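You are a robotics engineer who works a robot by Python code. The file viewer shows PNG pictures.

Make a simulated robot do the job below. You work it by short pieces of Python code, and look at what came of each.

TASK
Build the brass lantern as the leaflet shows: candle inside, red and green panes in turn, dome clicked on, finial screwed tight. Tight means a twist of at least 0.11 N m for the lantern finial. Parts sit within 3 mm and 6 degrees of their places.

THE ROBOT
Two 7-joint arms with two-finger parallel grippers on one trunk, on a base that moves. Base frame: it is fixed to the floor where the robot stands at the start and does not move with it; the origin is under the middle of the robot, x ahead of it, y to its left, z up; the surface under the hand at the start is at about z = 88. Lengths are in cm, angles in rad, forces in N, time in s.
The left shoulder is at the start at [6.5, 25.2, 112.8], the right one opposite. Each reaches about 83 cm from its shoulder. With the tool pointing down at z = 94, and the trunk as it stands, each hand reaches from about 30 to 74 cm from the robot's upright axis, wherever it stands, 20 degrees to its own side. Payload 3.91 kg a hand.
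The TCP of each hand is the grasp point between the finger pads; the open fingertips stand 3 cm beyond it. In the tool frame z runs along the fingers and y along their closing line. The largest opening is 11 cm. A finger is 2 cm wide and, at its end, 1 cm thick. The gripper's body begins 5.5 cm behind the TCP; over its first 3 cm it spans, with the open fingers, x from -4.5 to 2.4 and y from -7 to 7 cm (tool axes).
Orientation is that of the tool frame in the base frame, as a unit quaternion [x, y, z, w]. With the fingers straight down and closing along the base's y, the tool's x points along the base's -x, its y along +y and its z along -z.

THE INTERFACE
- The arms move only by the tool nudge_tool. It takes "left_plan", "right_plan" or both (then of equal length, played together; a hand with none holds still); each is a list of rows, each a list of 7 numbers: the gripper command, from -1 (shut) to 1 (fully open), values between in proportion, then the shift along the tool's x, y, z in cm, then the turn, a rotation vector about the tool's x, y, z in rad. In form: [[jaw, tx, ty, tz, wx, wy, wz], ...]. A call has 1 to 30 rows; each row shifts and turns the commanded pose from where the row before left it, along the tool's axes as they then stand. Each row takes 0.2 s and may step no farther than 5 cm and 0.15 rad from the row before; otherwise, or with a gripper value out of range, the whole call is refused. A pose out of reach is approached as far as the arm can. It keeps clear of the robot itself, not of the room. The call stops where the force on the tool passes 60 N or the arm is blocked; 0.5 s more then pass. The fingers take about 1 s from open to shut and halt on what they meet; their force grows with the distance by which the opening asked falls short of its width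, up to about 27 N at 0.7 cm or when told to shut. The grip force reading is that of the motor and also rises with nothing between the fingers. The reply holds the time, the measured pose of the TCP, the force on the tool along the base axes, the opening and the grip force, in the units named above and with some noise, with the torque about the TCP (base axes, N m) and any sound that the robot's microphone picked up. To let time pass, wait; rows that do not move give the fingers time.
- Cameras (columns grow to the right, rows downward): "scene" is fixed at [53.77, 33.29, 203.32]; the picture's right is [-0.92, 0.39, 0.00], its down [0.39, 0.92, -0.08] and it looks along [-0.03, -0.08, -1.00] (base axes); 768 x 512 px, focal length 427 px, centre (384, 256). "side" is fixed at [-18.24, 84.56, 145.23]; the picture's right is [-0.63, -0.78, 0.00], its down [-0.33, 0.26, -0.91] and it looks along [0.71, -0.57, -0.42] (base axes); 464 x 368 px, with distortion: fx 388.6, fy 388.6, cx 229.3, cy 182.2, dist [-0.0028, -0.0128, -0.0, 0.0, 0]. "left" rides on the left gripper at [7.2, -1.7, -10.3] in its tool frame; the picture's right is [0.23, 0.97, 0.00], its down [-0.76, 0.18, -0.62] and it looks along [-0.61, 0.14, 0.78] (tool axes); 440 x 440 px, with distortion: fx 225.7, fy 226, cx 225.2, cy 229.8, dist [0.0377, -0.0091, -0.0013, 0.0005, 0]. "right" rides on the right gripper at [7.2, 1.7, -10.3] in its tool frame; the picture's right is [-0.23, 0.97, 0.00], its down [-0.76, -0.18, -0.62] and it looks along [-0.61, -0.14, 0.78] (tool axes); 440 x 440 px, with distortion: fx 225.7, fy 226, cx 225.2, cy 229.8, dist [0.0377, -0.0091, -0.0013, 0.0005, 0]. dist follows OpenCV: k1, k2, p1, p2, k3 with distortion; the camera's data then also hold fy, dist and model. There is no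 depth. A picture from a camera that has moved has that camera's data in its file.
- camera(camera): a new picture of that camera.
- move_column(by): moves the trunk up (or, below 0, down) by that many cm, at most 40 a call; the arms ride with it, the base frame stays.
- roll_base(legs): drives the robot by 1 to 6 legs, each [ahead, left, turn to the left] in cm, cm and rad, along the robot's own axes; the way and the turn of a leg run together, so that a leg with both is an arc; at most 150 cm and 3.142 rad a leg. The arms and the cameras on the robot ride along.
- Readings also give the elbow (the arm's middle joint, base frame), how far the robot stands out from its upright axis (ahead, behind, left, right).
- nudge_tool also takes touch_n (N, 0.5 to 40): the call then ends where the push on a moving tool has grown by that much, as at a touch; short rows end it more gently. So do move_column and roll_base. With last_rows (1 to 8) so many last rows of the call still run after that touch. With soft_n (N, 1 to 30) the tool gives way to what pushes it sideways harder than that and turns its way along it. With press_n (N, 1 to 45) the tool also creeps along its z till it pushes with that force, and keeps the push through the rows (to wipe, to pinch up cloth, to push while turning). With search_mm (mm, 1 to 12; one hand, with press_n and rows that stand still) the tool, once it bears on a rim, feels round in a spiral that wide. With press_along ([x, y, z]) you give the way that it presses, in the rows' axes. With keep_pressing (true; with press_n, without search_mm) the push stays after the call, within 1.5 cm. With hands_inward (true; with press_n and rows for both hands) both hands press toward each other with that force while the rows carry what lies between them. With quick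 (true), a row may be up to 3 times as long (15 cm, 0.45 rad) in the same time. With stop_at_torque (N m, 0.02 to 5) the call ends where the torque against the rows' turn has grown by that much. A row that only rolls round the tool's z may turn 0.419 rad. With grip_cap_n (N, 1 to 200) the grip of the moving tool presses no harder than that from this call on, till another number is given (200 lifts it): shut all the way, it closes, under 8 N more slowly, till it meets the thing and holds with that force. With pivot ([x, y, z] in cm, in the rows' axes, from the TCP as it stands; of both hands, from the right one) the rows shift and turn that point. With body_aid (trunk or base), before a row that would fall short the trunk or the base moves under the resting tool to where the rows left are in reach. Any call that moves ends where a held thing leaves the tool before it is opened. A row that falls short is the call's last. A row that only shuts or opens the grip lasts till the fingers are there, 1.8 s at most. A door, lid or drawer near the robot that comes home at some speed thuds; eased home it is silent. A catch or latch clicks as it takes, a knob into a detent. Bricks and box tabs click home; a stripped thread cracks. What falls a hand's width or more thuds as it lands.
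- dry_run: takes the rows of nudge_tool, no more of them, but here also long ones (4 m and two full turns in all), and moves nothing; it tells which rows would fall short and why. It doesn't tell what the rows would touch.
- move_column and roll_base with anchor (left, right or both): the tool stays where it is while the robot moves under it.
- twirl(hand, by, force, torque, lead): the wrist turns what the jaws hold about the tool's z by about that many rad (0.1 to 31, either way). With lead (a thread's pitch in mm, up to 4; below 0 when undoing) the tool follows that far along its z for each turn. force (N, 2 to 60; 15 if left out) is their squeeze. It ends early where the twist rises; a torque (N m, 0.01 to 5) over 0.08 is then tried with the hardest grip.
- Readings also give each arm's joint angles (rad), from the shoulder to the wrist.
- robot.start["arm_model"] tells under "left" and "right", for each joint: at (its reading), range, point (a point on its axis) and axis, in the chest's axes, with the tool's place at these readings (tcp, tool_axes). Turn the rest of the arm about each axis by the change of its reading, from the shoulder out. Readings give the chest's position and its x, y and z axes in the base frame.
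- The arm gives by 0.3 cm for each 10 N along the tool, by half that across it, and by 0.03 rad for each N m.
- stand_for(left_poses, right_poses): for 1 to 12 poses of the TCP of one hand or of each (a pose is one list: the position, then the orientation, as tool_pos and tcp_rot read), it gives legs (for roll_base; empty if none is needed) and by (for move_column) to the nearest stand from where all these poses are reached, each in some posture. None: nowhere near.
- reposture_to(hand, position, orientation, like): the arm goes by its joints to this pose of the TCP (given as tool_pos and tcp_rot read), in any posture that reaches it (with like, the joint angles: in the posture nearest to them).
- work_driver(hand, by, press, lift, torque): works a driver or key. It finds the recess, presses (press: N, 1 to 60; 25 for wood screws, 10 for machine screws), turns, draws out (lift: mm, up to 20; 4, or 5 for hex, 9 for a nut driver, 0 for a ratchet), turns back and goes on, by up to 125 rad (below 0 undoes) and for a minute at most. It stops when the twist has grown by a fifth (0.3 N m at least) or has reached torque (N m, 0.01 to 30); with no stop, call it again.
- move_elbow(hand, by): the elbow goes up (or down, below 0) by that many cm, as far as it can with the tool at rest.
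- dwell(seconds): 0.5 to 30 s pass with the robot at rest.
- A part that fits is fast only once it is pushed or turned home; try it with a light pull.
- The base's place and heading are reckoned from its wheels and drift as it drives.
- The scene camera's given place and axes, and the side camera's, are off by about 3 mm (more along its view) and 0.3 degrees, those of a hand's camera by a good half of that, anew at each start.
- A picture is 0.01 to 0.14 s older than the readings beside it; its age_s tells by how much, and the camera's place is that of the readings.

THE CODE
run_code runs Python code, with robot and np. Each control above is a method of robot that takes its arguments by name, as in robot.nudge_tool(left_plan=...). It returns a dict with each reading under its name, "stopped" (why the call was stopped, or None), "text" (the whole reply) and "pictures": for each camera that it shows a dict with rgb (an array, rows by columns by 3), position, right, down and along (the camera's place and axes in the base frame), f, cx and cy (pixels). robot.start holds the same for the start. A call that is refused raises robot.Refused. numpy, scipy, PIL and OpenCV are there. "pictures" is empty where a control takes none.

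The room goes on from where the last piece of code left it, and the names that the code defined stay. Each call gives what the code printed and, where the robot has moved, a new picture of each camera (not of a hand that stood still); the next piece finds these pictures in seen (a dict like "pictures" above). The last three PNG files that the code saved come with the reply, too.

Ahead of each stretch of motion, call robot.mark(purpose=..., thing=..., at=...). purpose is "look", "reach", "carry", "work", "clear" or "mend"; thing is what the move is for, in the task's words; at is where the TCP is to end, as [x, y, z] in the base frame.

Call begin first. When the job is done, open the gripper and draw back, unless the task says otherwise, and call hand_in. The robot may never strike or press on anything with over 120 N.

Request:
begin()

```text
The code runs in /workdir/runs/start0.
t: 0.0
left_tool_pos: [39.58, 30.23, 122.0]
left_tcp_rot: [-0.001, 1.0, -0.001, 0.0]
left_contact_force: [0.4, -1.0, -0.1]
left_wrist_torque: [0.01, -0.03, 0.05]
left_opening: 11.02
left_grip_force: 0.0
left_joint angles: [0.237, 2.339, 0.71, 1.836, 2.382, -1.656, 0.681]
left_elbow: [14.78, 47.81, 136.0]
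right_tool_pos: [42.73, -6.7, 120.38]
right_tcp_rot: [0.0, 1.0, 0.0, 0.0]
right_contact_force: [0.3, 0.3, -0.2]
right_wrist_torque: [-0.02, 0.02, 0.01]
right_opening: 11.0
right_grip_force: 0.0
right_joint angles: [2.412, 0.333, -1.206, 1.621, -1.166, 2.011, -1.698]
right_elbow: [36.23, -33.52, 125.53]
trunk travel left (down, up): [-39.2, 12.2]
robot x, y, heading: [0.04, 0.03, -0.003]
stands out: [47.5, 29.4, 55.9, 40.7]
chest position: [4.75, 0.07, 113.88]
chest axes: [[0.8869, 0.0, -0.462], [0.0, 1.0, 0.0], [0.462, 0.0, 0.8869]]
at 0 s; pictures: scene, right, left, side
```

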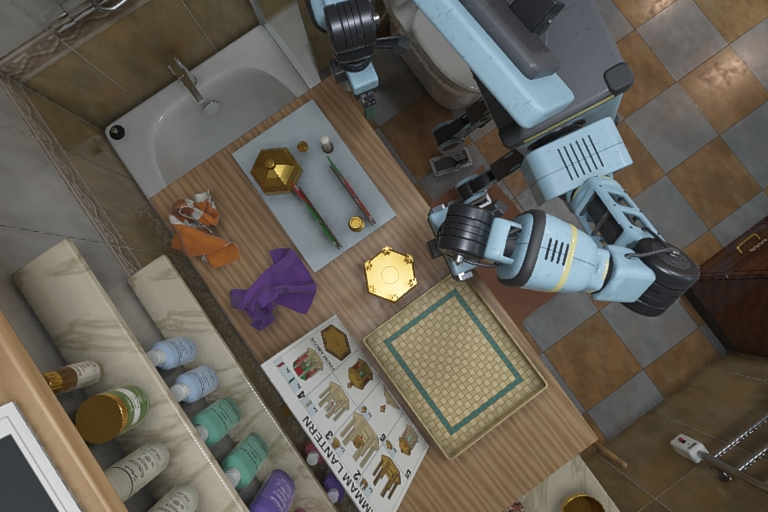

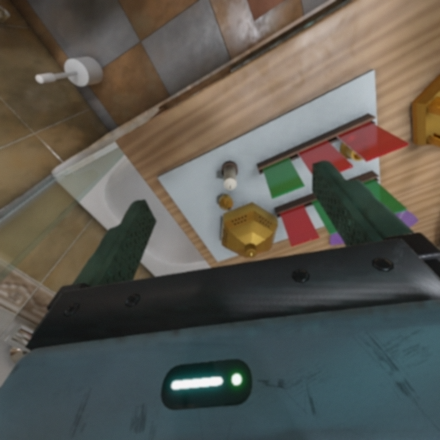

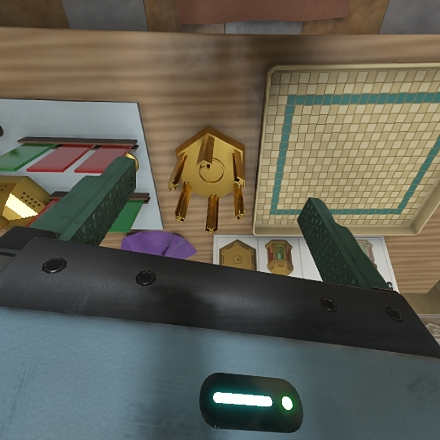

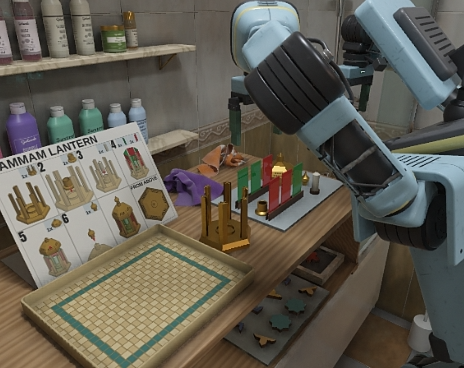

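```python
from PIL import Image
import cv2
print(robot.start.keys())
P=robot.start['pictures']
for k,v in P.items():
    print(k,{a:(b if a!='rgb' else b.shape) for a,b in v.items()})
def crop(p,box,s,name):
    im=Image.fromarray(p['rgb'] if isinstance(p,dict) else p).crop(box)
    im=im.resize((im.width*s,im.height*s),Image.LANCZOS); im.save(name)
crop(P['side'],(0,110,190,300),6,'a.png')
im=Image.fromarray(P['scene']['rgb']).crop((250,300,450,512)); im=im.resize((im.width*5,im.height*5),Image.LANCZOS).rotate(-120+0,expand=True,resample=Image.BICUBIC); im.save('b.png')
crop(P['scene'],(225,90,435,310),5,'c.png')
print(robot.start['arm_model'])
```

```text
dict_keys(['stopped', 'text', 't', 'left_tool_pos', 'left_tcp_rot', 'left_contact_force', 'left_wrist_torque', 'left_opening', 'left_grip_force', 'left_joint angles', 'left_elbow', 'right_tool_pos', 'right_tcp_rot', 'right_contact_force', 'right_wrist_torque', 'right_opening', 'right_grip_force', 'right_joint angles', 'right_elbow', 'trunk travel left (down, up)', 'robot x, y, heading', 'stands out', 'chest position', 'chest axes', 'pictures', 'arm_model'])
scene {'position': array([ 53.77,  33.29, 203.32]), 'right': array([-0.9213,  0.389 ,  0.    ]), 'down': array([ 0.3876,  0.918 , -0.0843]), 'along': array([-0.0328, -0.0777, -0.9964]), 'f': 426.9, 'cx': 384.0, 'cy': 256.0, 'age_s': 0.025, 'rgb': (512, 768, 3)}
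right {'position': array([ 35.42,  -5.02, 130.72]), 'right': array([2.272e-01, 9.738e-01, 6.000e-04]), 'down': array([ 0.7628, -0.1785,  0.6216]), 'along': array([ 0.6055, -0.1408, -0.7834]), 'f': 225.7, 'cx': 225.2, 'cy': 229.8, 'fy': 226.0, 'dist': array([ 0.0377, -0.0091, -0.0013,  0.0005,  0.    ]), 'model': 'radial', 'age_s': 0.026, 'rgb': (440, 440, 3)}
left {'position': array([ 32.31,  28.61, 132.28]), 'right': array([-0.2264,  0.974 ,  0.001 ]), 'down': array([0.7618, 0.1764, 0.6234]), 'along': array([ 0.607 ,  0.142 , -0.7819]), 'f': 225.7, 'cx': 225.2, 'cy': 229.8, 'fy': 226.0, 'dist': array([ 0.0377, -0.0091, -0.0013,  0.0005,  0.    ]), 'model': 'radial', 'age_s': 0.036, 'rgb': (440, 440, 3)}
side {'position': array([-18.24,  84.56, 145.23]), 'right': array([-0.6252, -0.7805,  0.    ]), 'down': array([-0.3259,  0.2611, -0.9086]), 'along': array([ 0.7092, -0.5681, -0.4176]), 'f': 388.6, 'cx': 229.3, 'cy': 182.2, 'fy': 388.6, 'dist': array([-0.0028, -0.0128, -0.    ,  0.    ,  0.    ]), 'model': 'radial', 'age_s': 0.035, 'rgb': (368, 464, 3)}
{'left': {'at': [0.23754, 2.33944, 0.71052, 1.83661, 2.38255, -1.65684, 0.67981], 'range': [[-1.15192, 2.96706], [-0.40143, 2.56563], [-2.56563, 2.56563], [0.03491, 2.51327], [-2.86234, 2.86234], [-2.00713, 2.00713], [-3.00197, 3.00197]], 'point': [[2.0, 18.2, 0.0], [2.0, 25.2, 0.0], [0.37, 32.38, 6.75], [-1.56, 47.76, 24.39], [4.82, 43.33, 31.11], [18.34, 30.24, 40.19], [20.88, 30.24, 35.31]], 'axis': [[0.0, -1.0, 0.0], [0.9719, 0.0, 0.2353], [0.1636, -0.7188, -0.6757], [0.7621, 0.527, -0.3761], [-0.6474, 0.6263, -0.4343], [-0.5576, -0.7777, -0.2904], [-0.462, 0.0001, 0.8869]], 'slides': [False, False, False, False, False, False, False], 'tcp': [27.12, 30.24, 23.34], 'tool_axes': [[-0.8869, 0.0, -0.462], [0.0, 1.0, -0.0001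], [0.462, -0.0001, -0.8869]]}, 'right': {'at': [2.41239, 0.33423, -1.20585, 1.62071, -1.16675, 2.00992, -1.69873], 'range': [[-1.15192, 2.96706], [-0.40143, 2.56563], [-2.56563, 2.56563], [0.03491, 2.51327], [-2.86234, 2.86234], [-2.00713, 2.00713], [-3.00197, 3.00197]], 'point': [[2.0, -18.2, 0.0], [2.0, -25.2, 0.0], [8.28, -28.47, 7.03], [22.76, -33.47, 24.84], [23.72, -25.49, 31.26], [21.77, -6.74, 40.25], [24.31, -6.74, 35.37]], 'axis': [[0.0, -1.0, 0.0], [0.7458, 0.0, -0.6662], [0.6294, -0.328, 0.7045], [-0.7746, -0.3371, 0.5351], [-0.0934, 0.8978, 0.4305], [-0.8797, 0.1281, -0.458], [0.4618, -0.0003, -0.887]], 'slides': [False, False, False, False, False, False, False], 'tcp': [30.54, -6.74, 23.4], 'tool_axes': [[-0.887, 0.0005, -0.4618], [0.0005, 1.0, 0.0], [0.4618, -0.0003, -0.887]]}}
at 0 s; pictures: a.png, b.png, c.png
```

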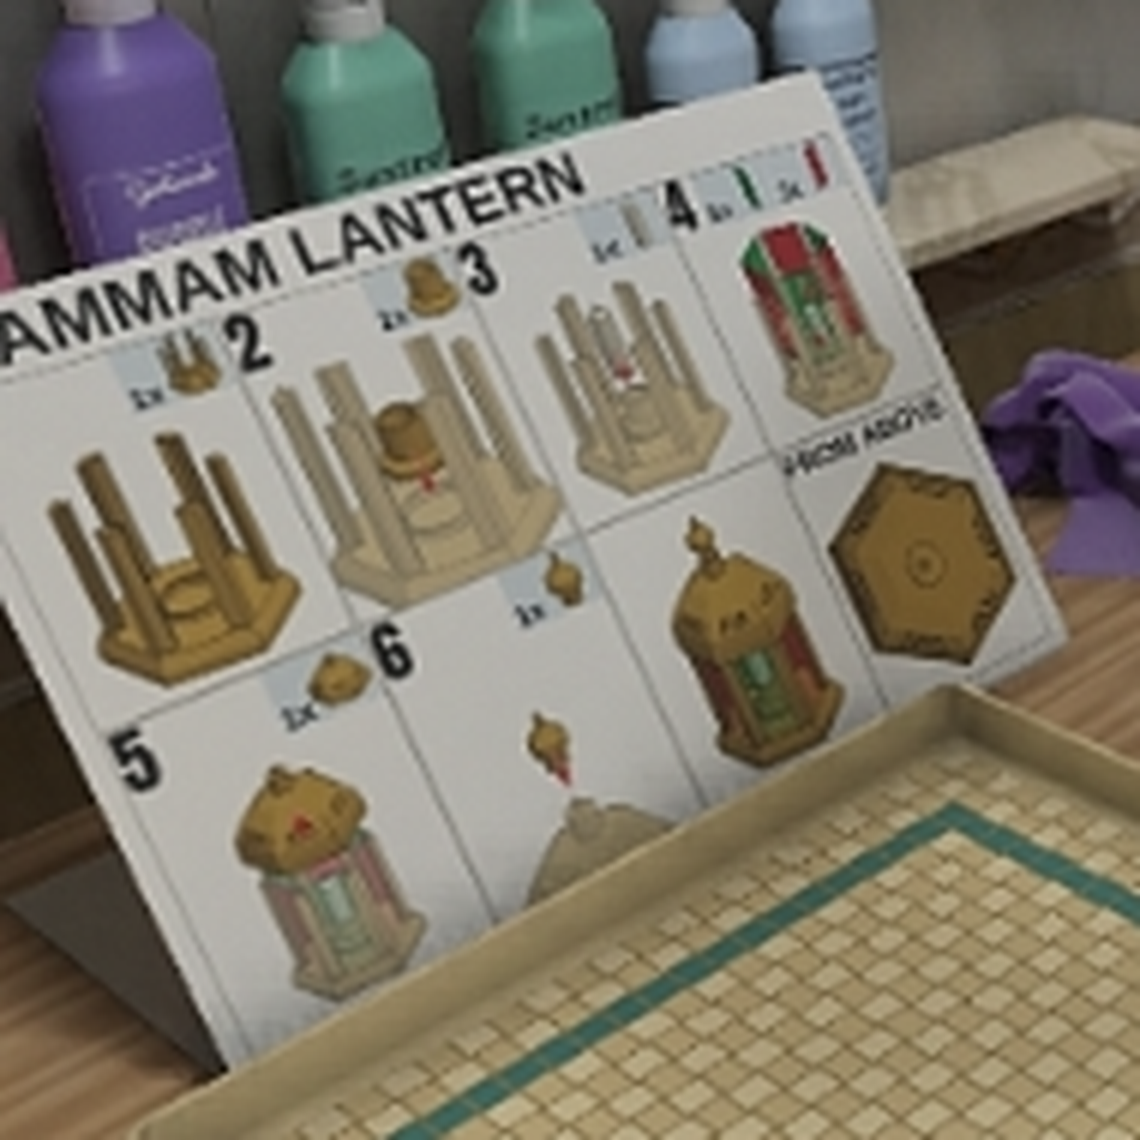

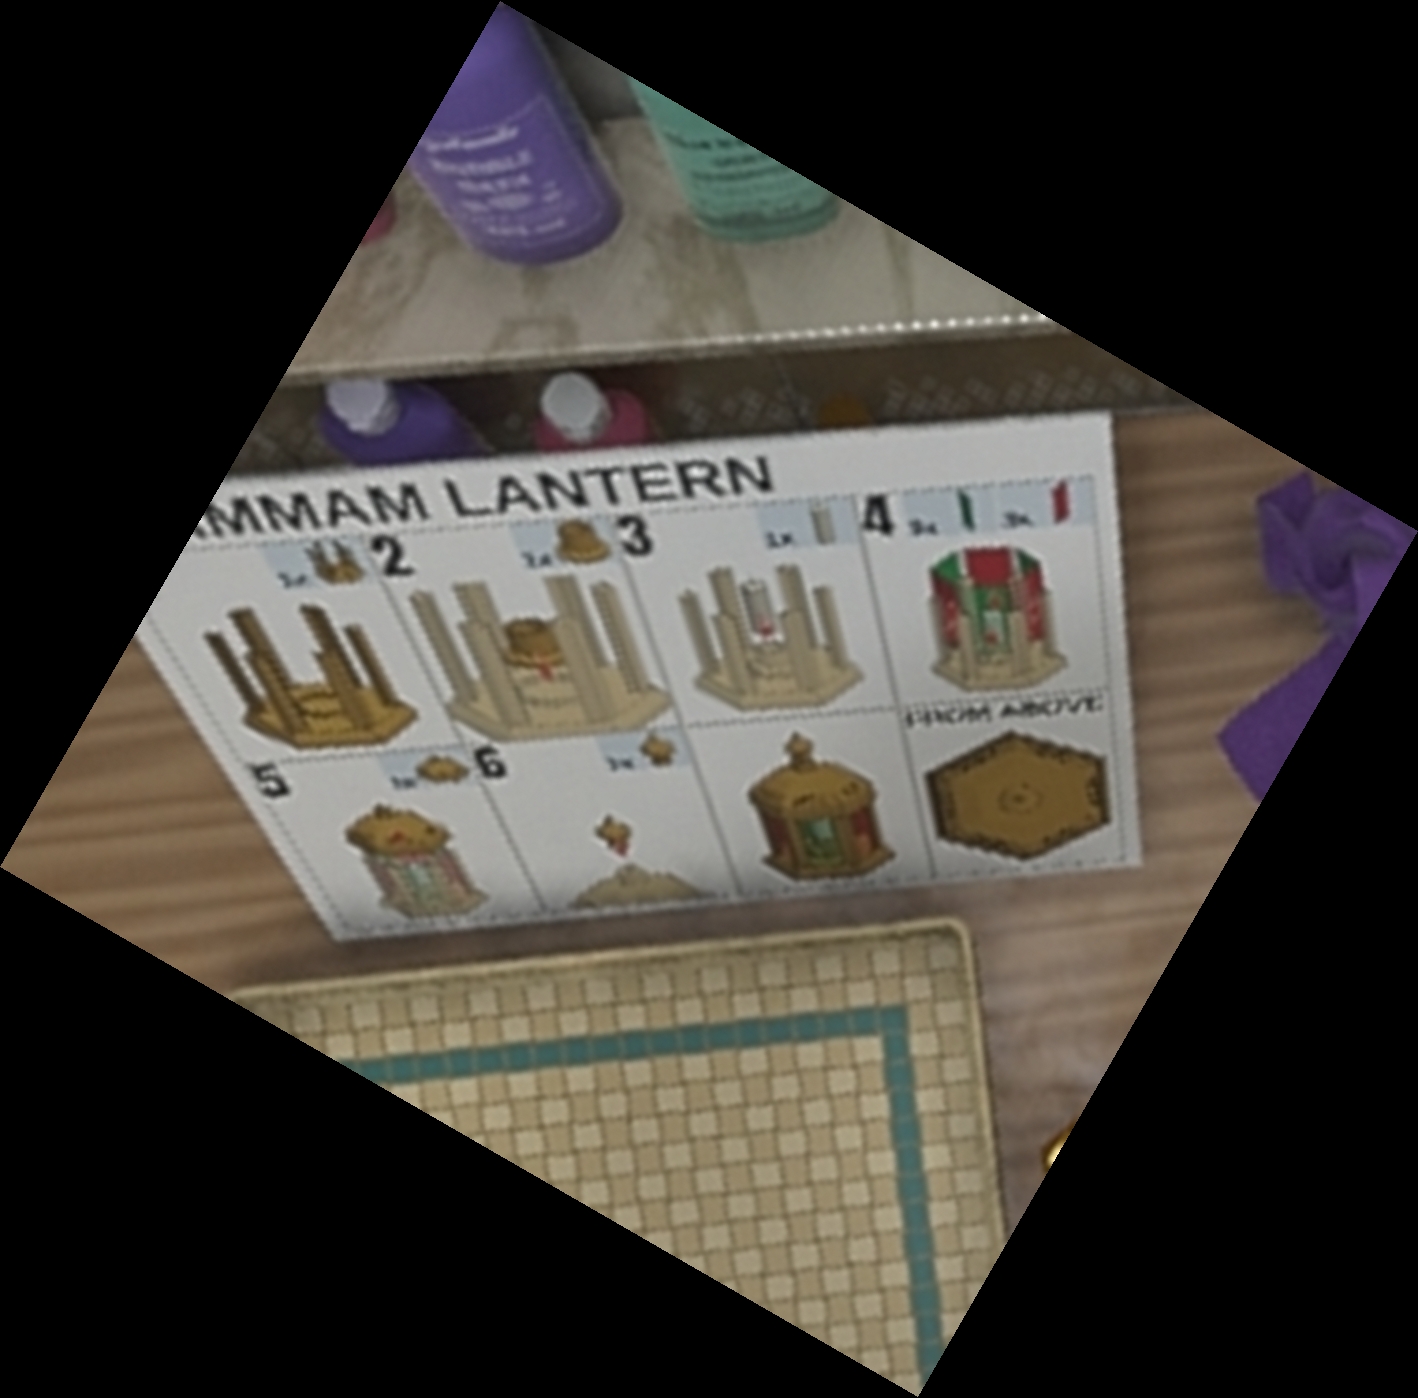

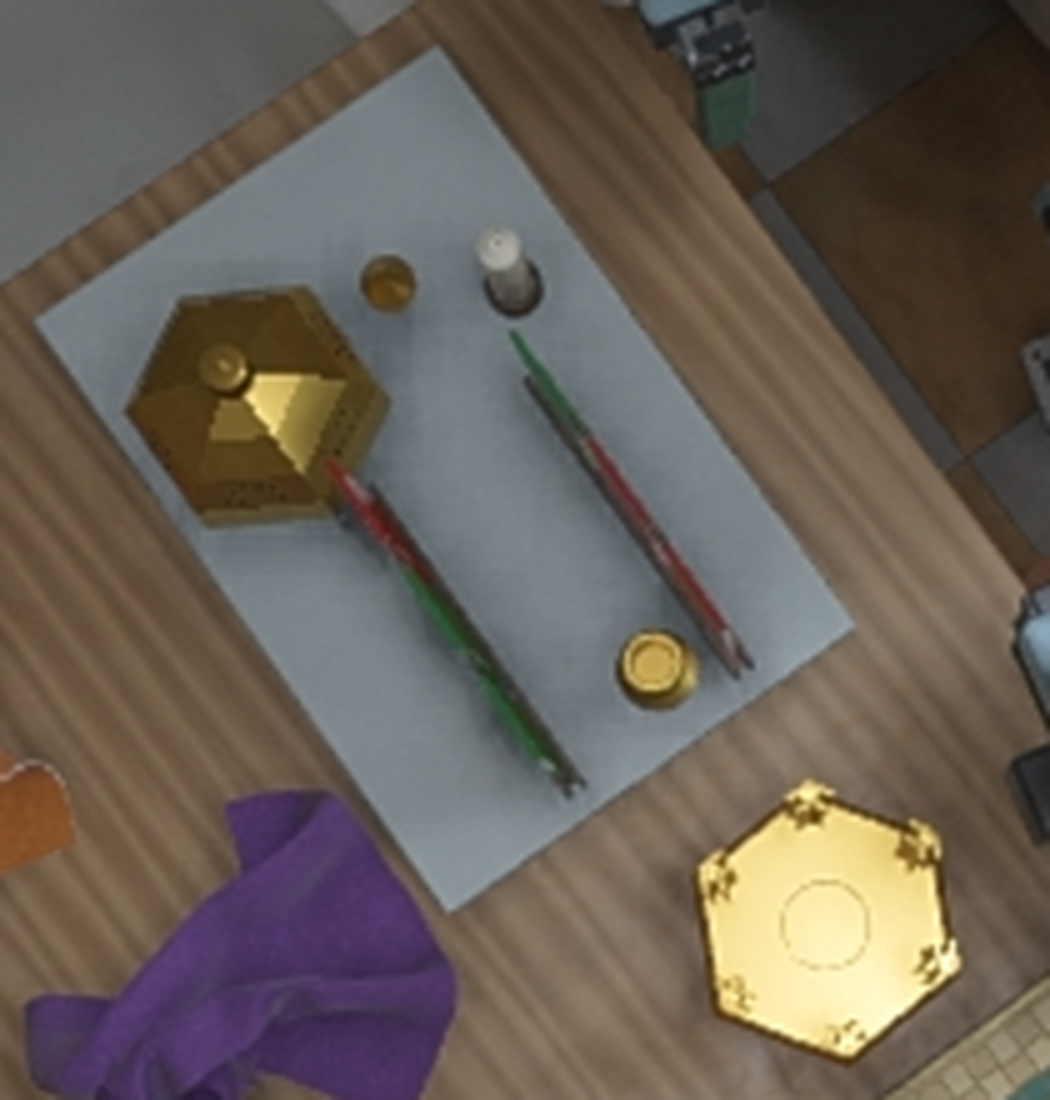

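```python
def grab(cam,n=6):
    acc=None
    for i in range(n):
        r=robot.camera(camera=cam); p=r['pictures'][cam]
        acc=p['rgb'].astype(np.float32) if acc is None else acc+p['rgb']
    p=dict(p); p['rgb']=np.clip(acc/n+.5,0,255).astype(np.uint8); p['f32']=acc/n
    return p
S0={c:grab(c,8) for c in ['scene','side','left','right']}
r=robot.camera(camera='left'); print(r['text'], r.keys())
crop(S0['side'],(190,150,340,260),8,'a.png')
crop(S0['left'],(0,90,260,260),5,'b.png')
crop(S0['right'],(200,90,440,270),6,'c.png')
```

```text
taken dict_keys(['stopped', 'text', 'taken', 'pictures'])
at 0 s; pictures: a.png, b.png, c.png
```

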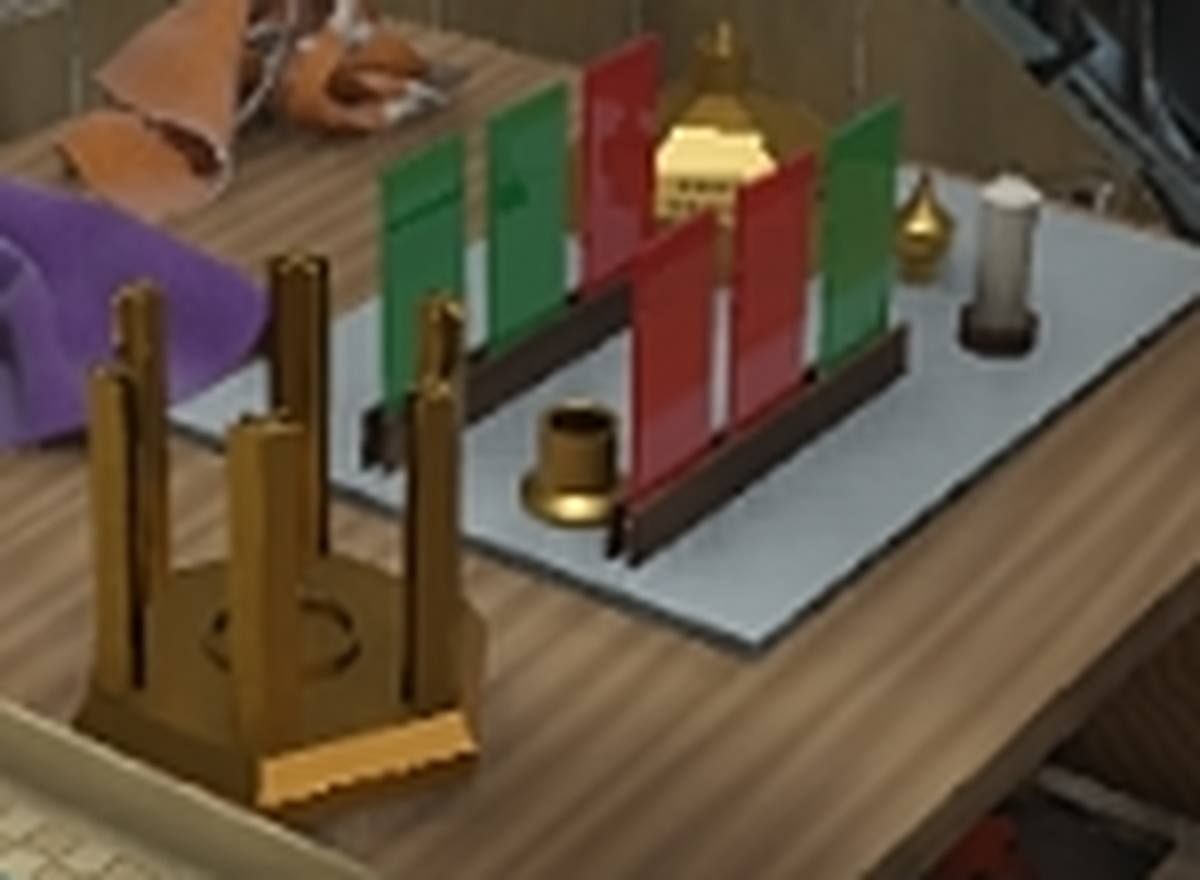

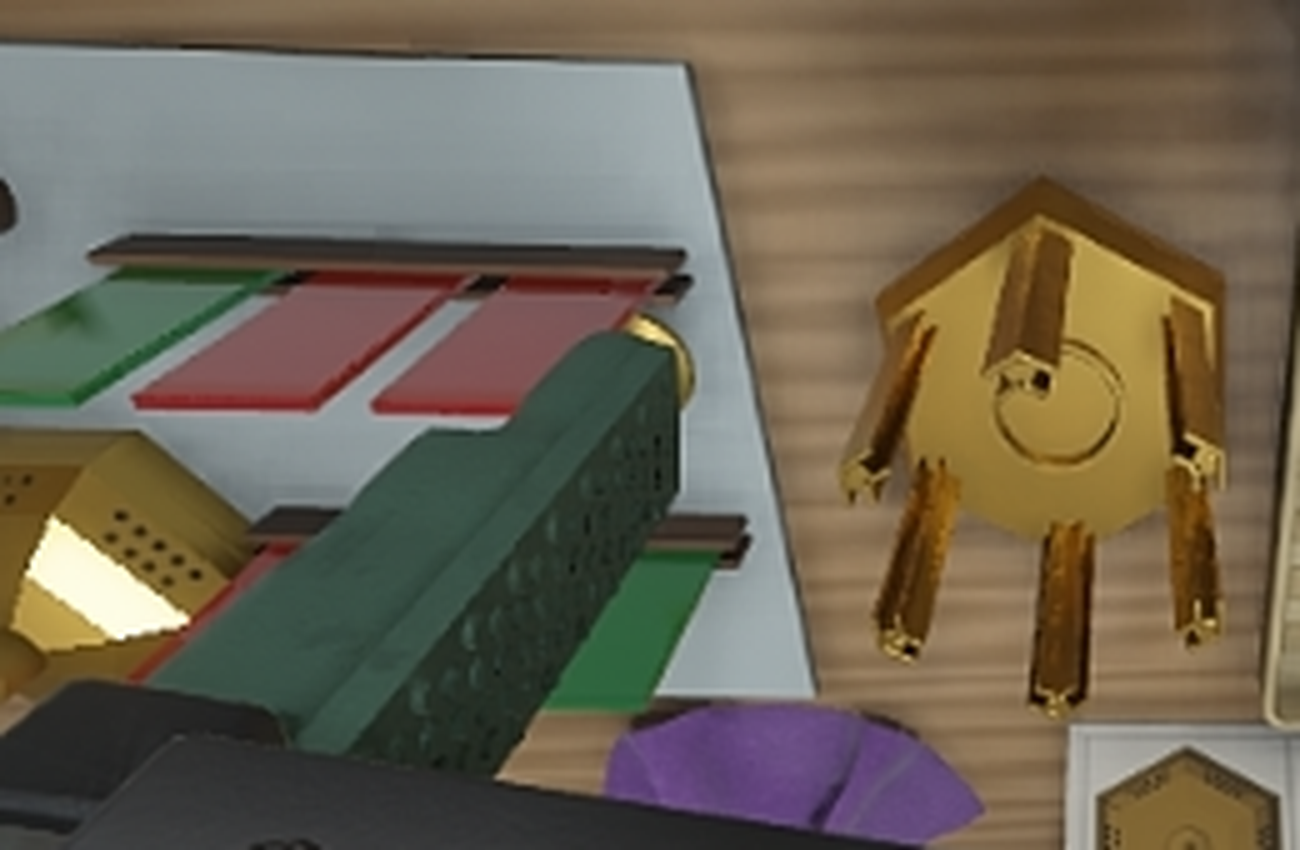

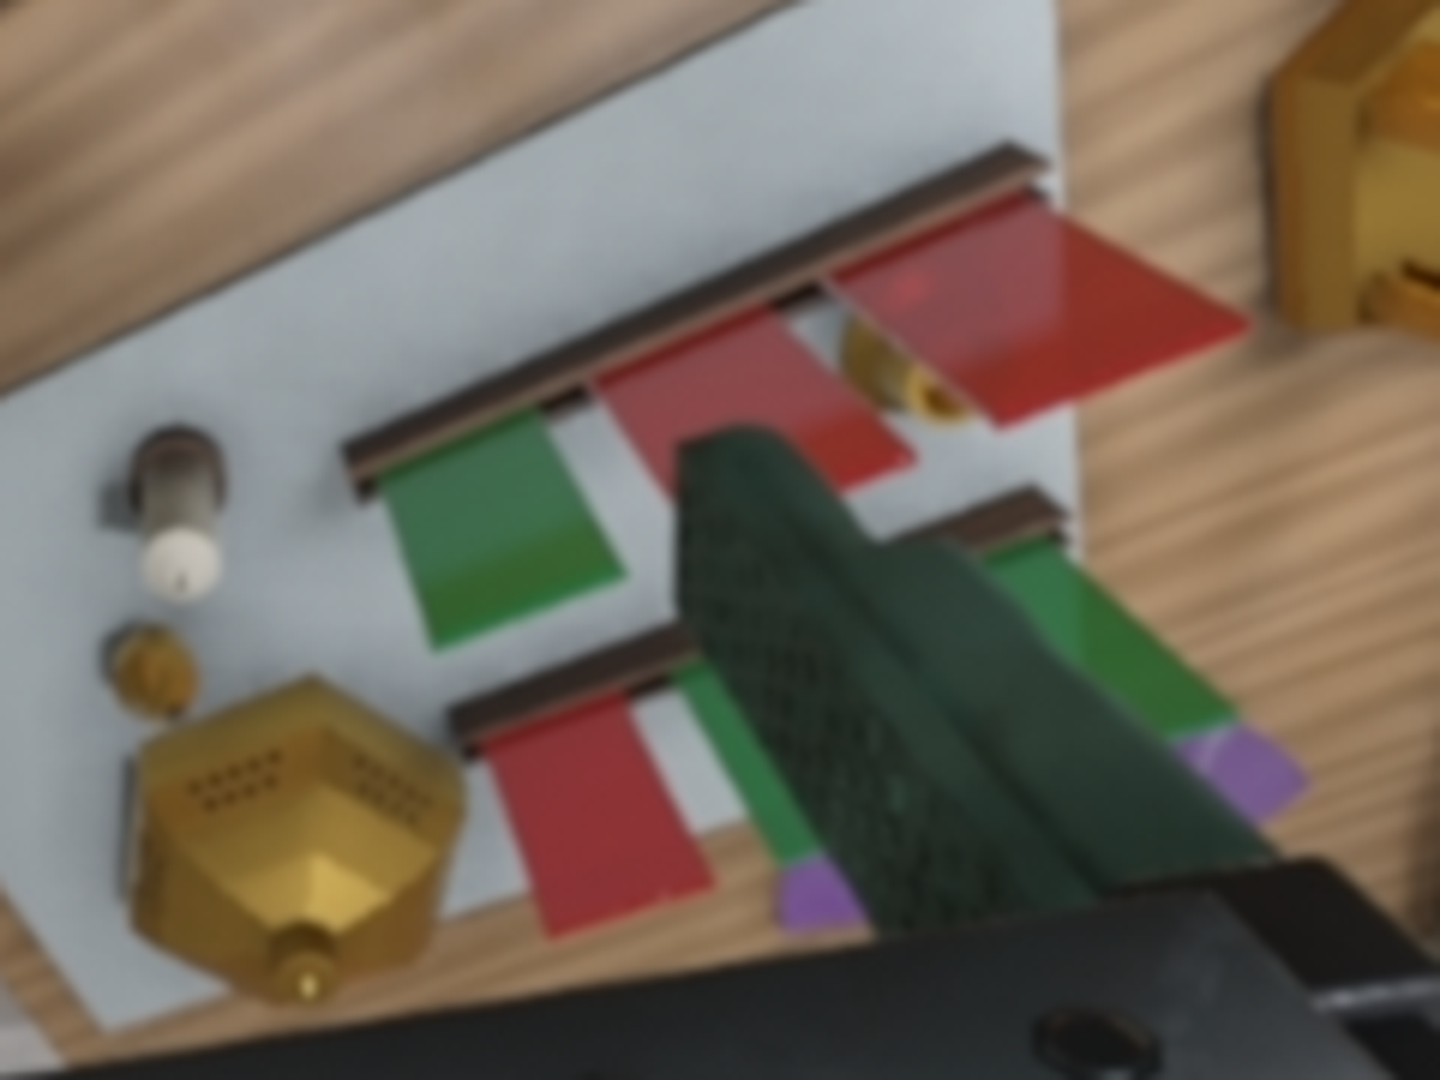

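```python
from scipy.spatial.transform import Rotation as Ro
from scipy.optimize import least_squares
from PIL import ImageDraw
np.set_printoptions(precision=3,suppress=True,linewidth=160)
def camR(p):
    M=np.array([p['right'],p['down'],p['along']],float)
    u,s,vt=np.linalg.svd(M); return u@vt
def Kof(p): return np.array([[p['f'],0,p['cx']],[0,p.get('fy',p['f']),p['cy']],[0,0,1.]])
def dof(p): return np.array(p.get('dist',np.zeros(5)),float)
def proj(p,X):
    X=np.atleast_2d(np.array(X,float)); c=(X-p['position'])@camR(p).T
    x=c[:,0]/c[:,2]; y=c[:,1]/c[:,2]; k1,k2,p1,p2,k3=dof(p); r2=x*x+y*y
    g=1+k1*r2+k2*r2**2+k3*r2**3
    xd=x*g+2*p1*x*y+p2*(r2+2*x*x); yd=y*g+p1*(r2+2*y*y)+2*p2*x*y
    return np.c_[p['f']*xd+p['cx'],p.get('fy',p['f'])*yd+p['cy']]
def ray(p,uv):
    n=cv2.undistortPoints(np.array([[uv]],float),Kof(p),dof(p))[0,0]
    d=camR(p).T@np.array([n[0],n[1],1.]); return d/np.linalg.norm(d)
def onz(p,uv,z):
    d=ray(p,uv); return p['position']+d*(z-p['position'][2])/d[2]
def tri(obs):
    A=np.zeros((3,3));b=np.zeros(3)
    for p,uv in obs:
        d=ray(p,uv); M=np.eye(3)-np.outer(d,d); A+=M;b+=M@p['position']
    X=np.linalg.solve(A,b)
    f=lambda X:np.concatenate([proj(p,X)[0]-uv for p,uv in obs])
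    s=least_squares(f,X); return s.x,s.fun
sc=lambda x,y:(S0['scene'],np.array([225+x/5,90+y/5]))
sd=lambda x,y:(S0['side'],np.array([190+x/8,150+y/8]))
lf=lambda x,y:(S0['left'],np.array([0+x/5,90+y/5]))
rt=lambda x,y:(S0['right'],np.array([200+x/6,90+y/6]))
pts={
'matNL':[sc(855,628),sd(757,648),lf(688,63)],
'matFL':[sc(449,912),sd(168,412),lf(815,693)],
'matFR':[sc(36,321),rt(108,1032)],
'candletop':[sc(498,246),sd(1010,190),rt(182,566)],
'dometip':[sc(222,360),sd(724,22),rt(309,992)],
'finialtip':[sc(381,274),sd(926,170),rt(172,712)],
'finialmid':[sc(388,283),sd(923,232),rt(156,675)],
'cuptop':[sc(653,661),sd(578,412),rt(942,388)],
'A3 top R':[sc(513,332),sd(900,97),rt(435,650)],
'A3 top L':[sd(828,130),lf(77,402),rt(627,575)],
'A2 top R':[sc(589,440),sd(815,148),lf(133,403)],
'A2 top L':[sd(738,187),lf(318,406),rt(918,460)],
'A1 top R':[sd(716,208),lf(372,408),rt(1000,430)],
'A1 top L':[sd(630,255),rt(1252,324)],
'B3 top R':[sc(328,460),sd(660,33),rt(550,940)],
'B3 top L':[sd(584,68),rt(717,886)],
'B1 top L':[sd(382,172),lf(645,708)],
'post near':[sc(922,838),sd(438,388),lf(1022,372)],
'post far':[sc(730,995),sd(135,292),lf(1057,700)],
}
for k,o in pts.items():
    X,e=tri(o); print(k,X,e)
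crop(S0['scene'],(355,238,427,310),14,'a.png')
crop(S0['left'],(160,118,256,240),10,'b.png')
crop(S0['side'],(192,175,256,258),14,'c.png')
```

```text
matNL [42.842 15.915 88.917] [ 0.209  1.517  1.173  0.172 -0.5    0.302]
matFL [68.9   21.568 89.188] [ 0.016  1.283  1.227  0.216 -0.388  0.218]
matFR [ 77.245 -16.958  89.785] [ 0.627  0.994 -1.002  0.664]
candletop [52.768 -8.283 96.297] [ 0.172  2.108  1.33  -0.736 -0.699  0.186]
dometip [67.615 -7.278 98.97 ] [ 0.411  1.655  1.644  0.316 -0.528  0.904]
finialtip [58.694 -9.953 94.537] [ 1.101  1.736  0.608 -0.124 -1.043  0.904]
finialmid [ 58.849 -10.49   91.675] [ 0.451  1.983  0.993 -0.592 -0.933  0.361]
cuptop [54.157 13.521 92.569] [-2.301  0.762  1.853  0.207  0.643 -0.707]
A3 top R [ 53.771  -2.141 101.504] [-0.062  1.53   1.008 -0.814 -0.42  -0.103]
A3 top L [ 52.901   2.614 101.192] [ 1.398  0.574  0.022  1.166 -0.013 -0.566]
A2 top R [ 52.412   4.092 101.146] [-0.234  1.272  0.81   0.164 -0.328  0.009]
A2 top L [ 51.561   9.011 101.035] [ 0.761  0.706 -0.21   1.346 -0.077 -0.808]
A1 top R [ 51.181  10.59  101.11 ] [ 0.572 -0.351  0.15   1.205 -0.371 -1.006]
A1 top L [ 50.359  15.614 100.781] [0.454 0.435 0.146 0.255]
B3 top R [ 64.408   0.159 101.421] [ 0.061  1.187  1.002 -0.45  -0.328  0.068]
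B3 top L [ 63.902   5.062 100.939] [0.382 0.487 0.139 0.301]
B1 top L [ 60.984  17.767 100.935] [0.521 0.312 0.132 0.343]
post near [ 45.163  28.575 102.047] [ 0.222  2.078  1.177 -0.081 -0.644 -0.039]
post far [ 56.44   31.753 102.001] [ 0.079  1.524  1.365  0.139 -0.369  0.146]
at 0 s; pictures: a.png, b.png, c.png
```

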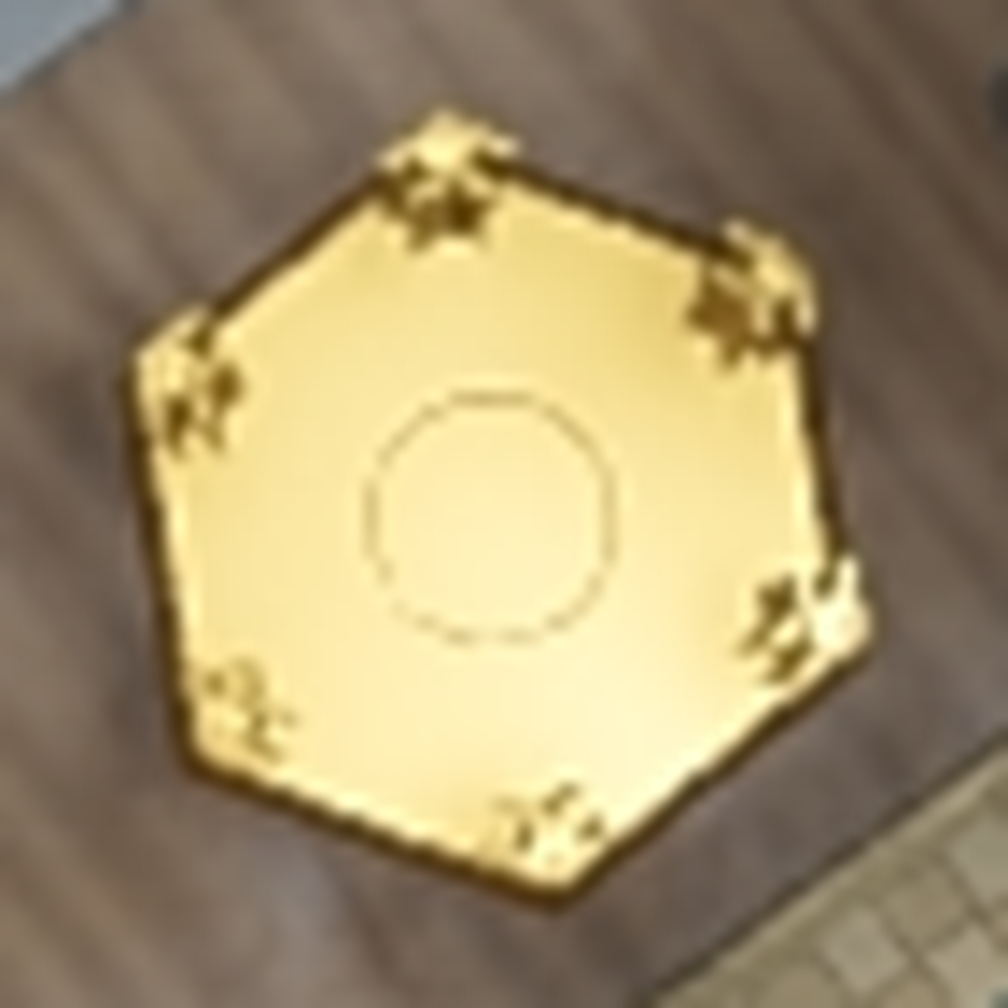

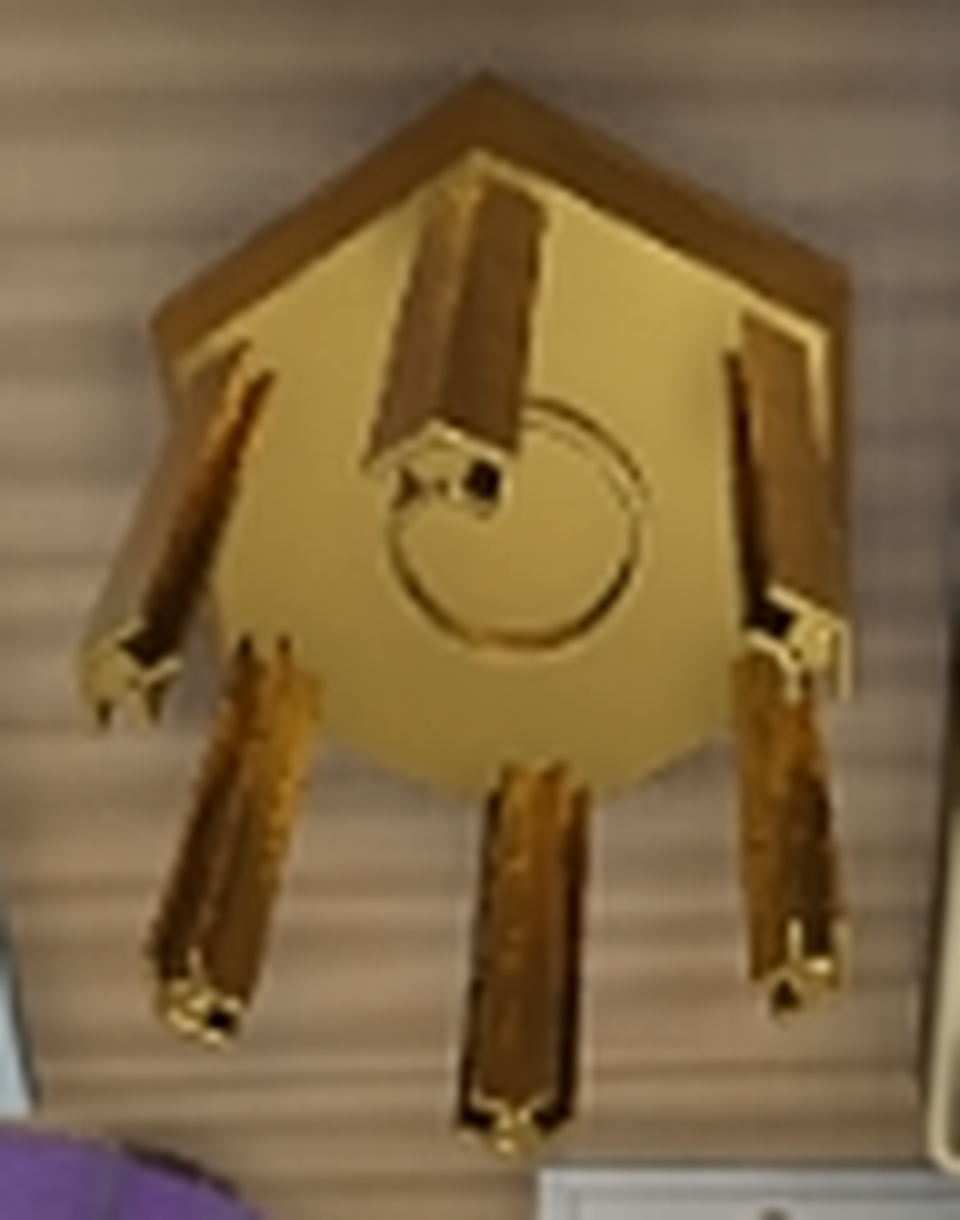

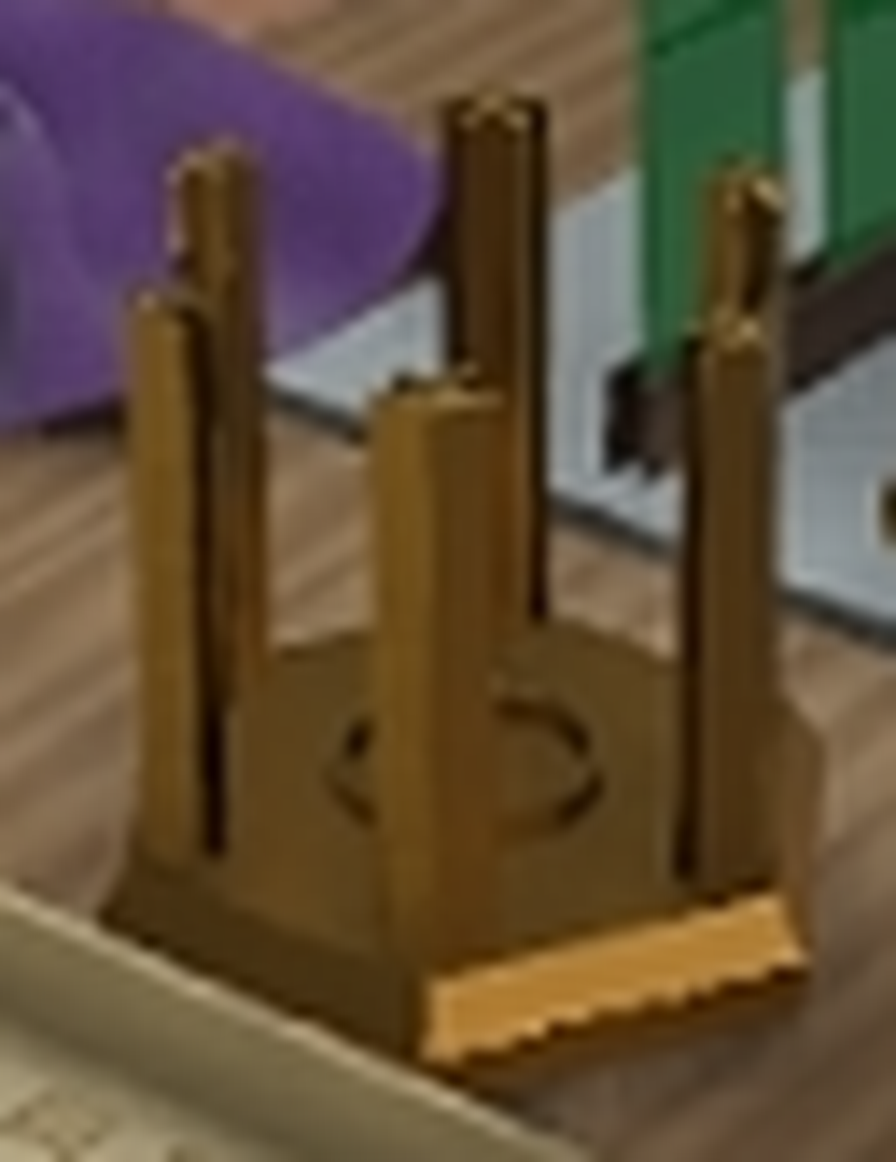

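```python
def Rdown(psi_deg):
    return Ro.from_euler('z',psi_deg,degrees=True)*Ro.from_quat([0,1,0,0])
def pose(p,psi): return [float(x) for x in p]+[float(x) for x in Rdown(psi).as_quat()]
L=[pose([54.2,13.5,95],12),pose([50.8,30.2,97],15),pose([52.8,-8.3,97],-78),pose([52.8,-8.3,112],-78),pose([64.2,2.6,101],-78),pose([64.2,2.6,115],-78),pose([50.8,35,115],15),pose([55.8,29,115],-104),pose([67.6,-7.3,99],0),pose([67.6,-7.3,114],0),pose([58.8,-10.4,94],0),pose([50.8,30.2,118],0)]
for nm,kw in [('L all',dict(left_poses=L)),('L no dome',dict(left_poses=L[:8])),('R all',dict(right_poses=L))]:
    r=robot.stand_for(**kw); print(nm,r['text'])
for i,l in enumerate(L):
    print(i,robot.stand_for(left_poses=[l])['text'].replace('\n',' '),'|',robot.stand_for(right_poses=[l])['text'].replace('\n',' '))
for uv,z in [((335,78),88.5),((598,440),88.5),((470,105),40),((440,105),40),((400,40),40),((618,78),25),((515,135),25),((450,165),5)]:
    print(uv,onz(S0['scene'],uv,z))
crop(S0['scene'],(300,0,720,330),3,'a.png')
crop(S0['side'],(0,0,464,368),3,'b.png')
crop(S0['right'],(0,0,440,440),3,'c.png')
```

```text
L all legs: [[7.5, -7.5, 0.0], [0.0, 0.0, -0.524]]
by: 0.0
L no dome legs: [[7.5, -7.5, 0.0], [0.0, 0.0, -0.262]]
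by: 0.0
R all legs: [[0.0, 0.0, 1.047]]
by: 0.0
0 legs: [] by: 0.0 | legs: [[0.0, 7.5, 0.0], [0.0, 0.0, 0.262]] by: 0.0
1 legs: [] by: 0.0 | legs: [[0.0, 30.0, 0.0]] by: 0.0
2 legs: [[0.0, 0.0, -0.262]] by: 0.0 | legs: [] by: 0.0
3 legs: [[7.5, -7.5, 0.0]] by: 10.0 | legs: [[7.5, 0.0, 0.0]] by: 0.0
4 legs: [[7.5, 0.0, 0.0], [0.0, 0.0, -0.262]] by: 0.0 | legs: [[7.5, 0.0, 0.0], [0.0, 0.0, 0.262]] by: 0.0
5 legs: [[7.5, -7.5, 0.0], [0.0, 0.0, -0.262]] by: 0.0 | legs: [[7.5, 0.0, 0.0], [0.0, 0.0, 0.524]] by: 0.0
6 legs: [] by: 0.0 | legs: [[0.0, 30.0, 0.0], [0.0, 0.0, 0.262]] by: 0.0
7 legs: [[7.5, 0.0, 0.0]] by: 0.0 | legs: [[0.0, 22.5, 0.0], [0.0, 0.0, 0.524]] by: 0.0
8 legs: [[7.5, 0.0, 0.0], [0.0, 0.0, -0.524]] by: 0.0 | legs: [[7.5, 0.0, 0.0], [0.0, 0.0, 0.262]] by: 0.0
9 legs: [[7.5, -7.5, 0.0], [0.0, 0.0, -0.524]] by: 0.0 | legs: [[7.5, 0.0, 0.0], [0.0, 0.0, 0.524]] by: 0.0
10 legs: [[7.5, 0.0, 0.0], [0.0, 0.0, -0.262]] by: 0.0 | legs: [[7.5, 0.0, 0.0]] by: 0.0
11 legs: [] by: 0.0 | legs: [[0.0, 30.0, 0.0], [0.0, 0.0, 0.262]] by: 0.0
(335, 78) [ 43.18 -27.04  88.5 ]
(598, 440) [17.355 90.319 88.5  ]
(470, 105) [ -6.292 -21.456  40.   ]
(440, 105) [  4.647 -26.075  40.   ]
(400, 40) [  8.661 -57.048  40.   ]
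(618, 78) [-75.966 -12.571  25.   ]
(515, 135) [-24.22   -6.774  25.   ]
(450, 165) [ 1.509 -9.927  5.   ]
at 0 s; pictures: scene, side, a.png, b.png, c.png
```

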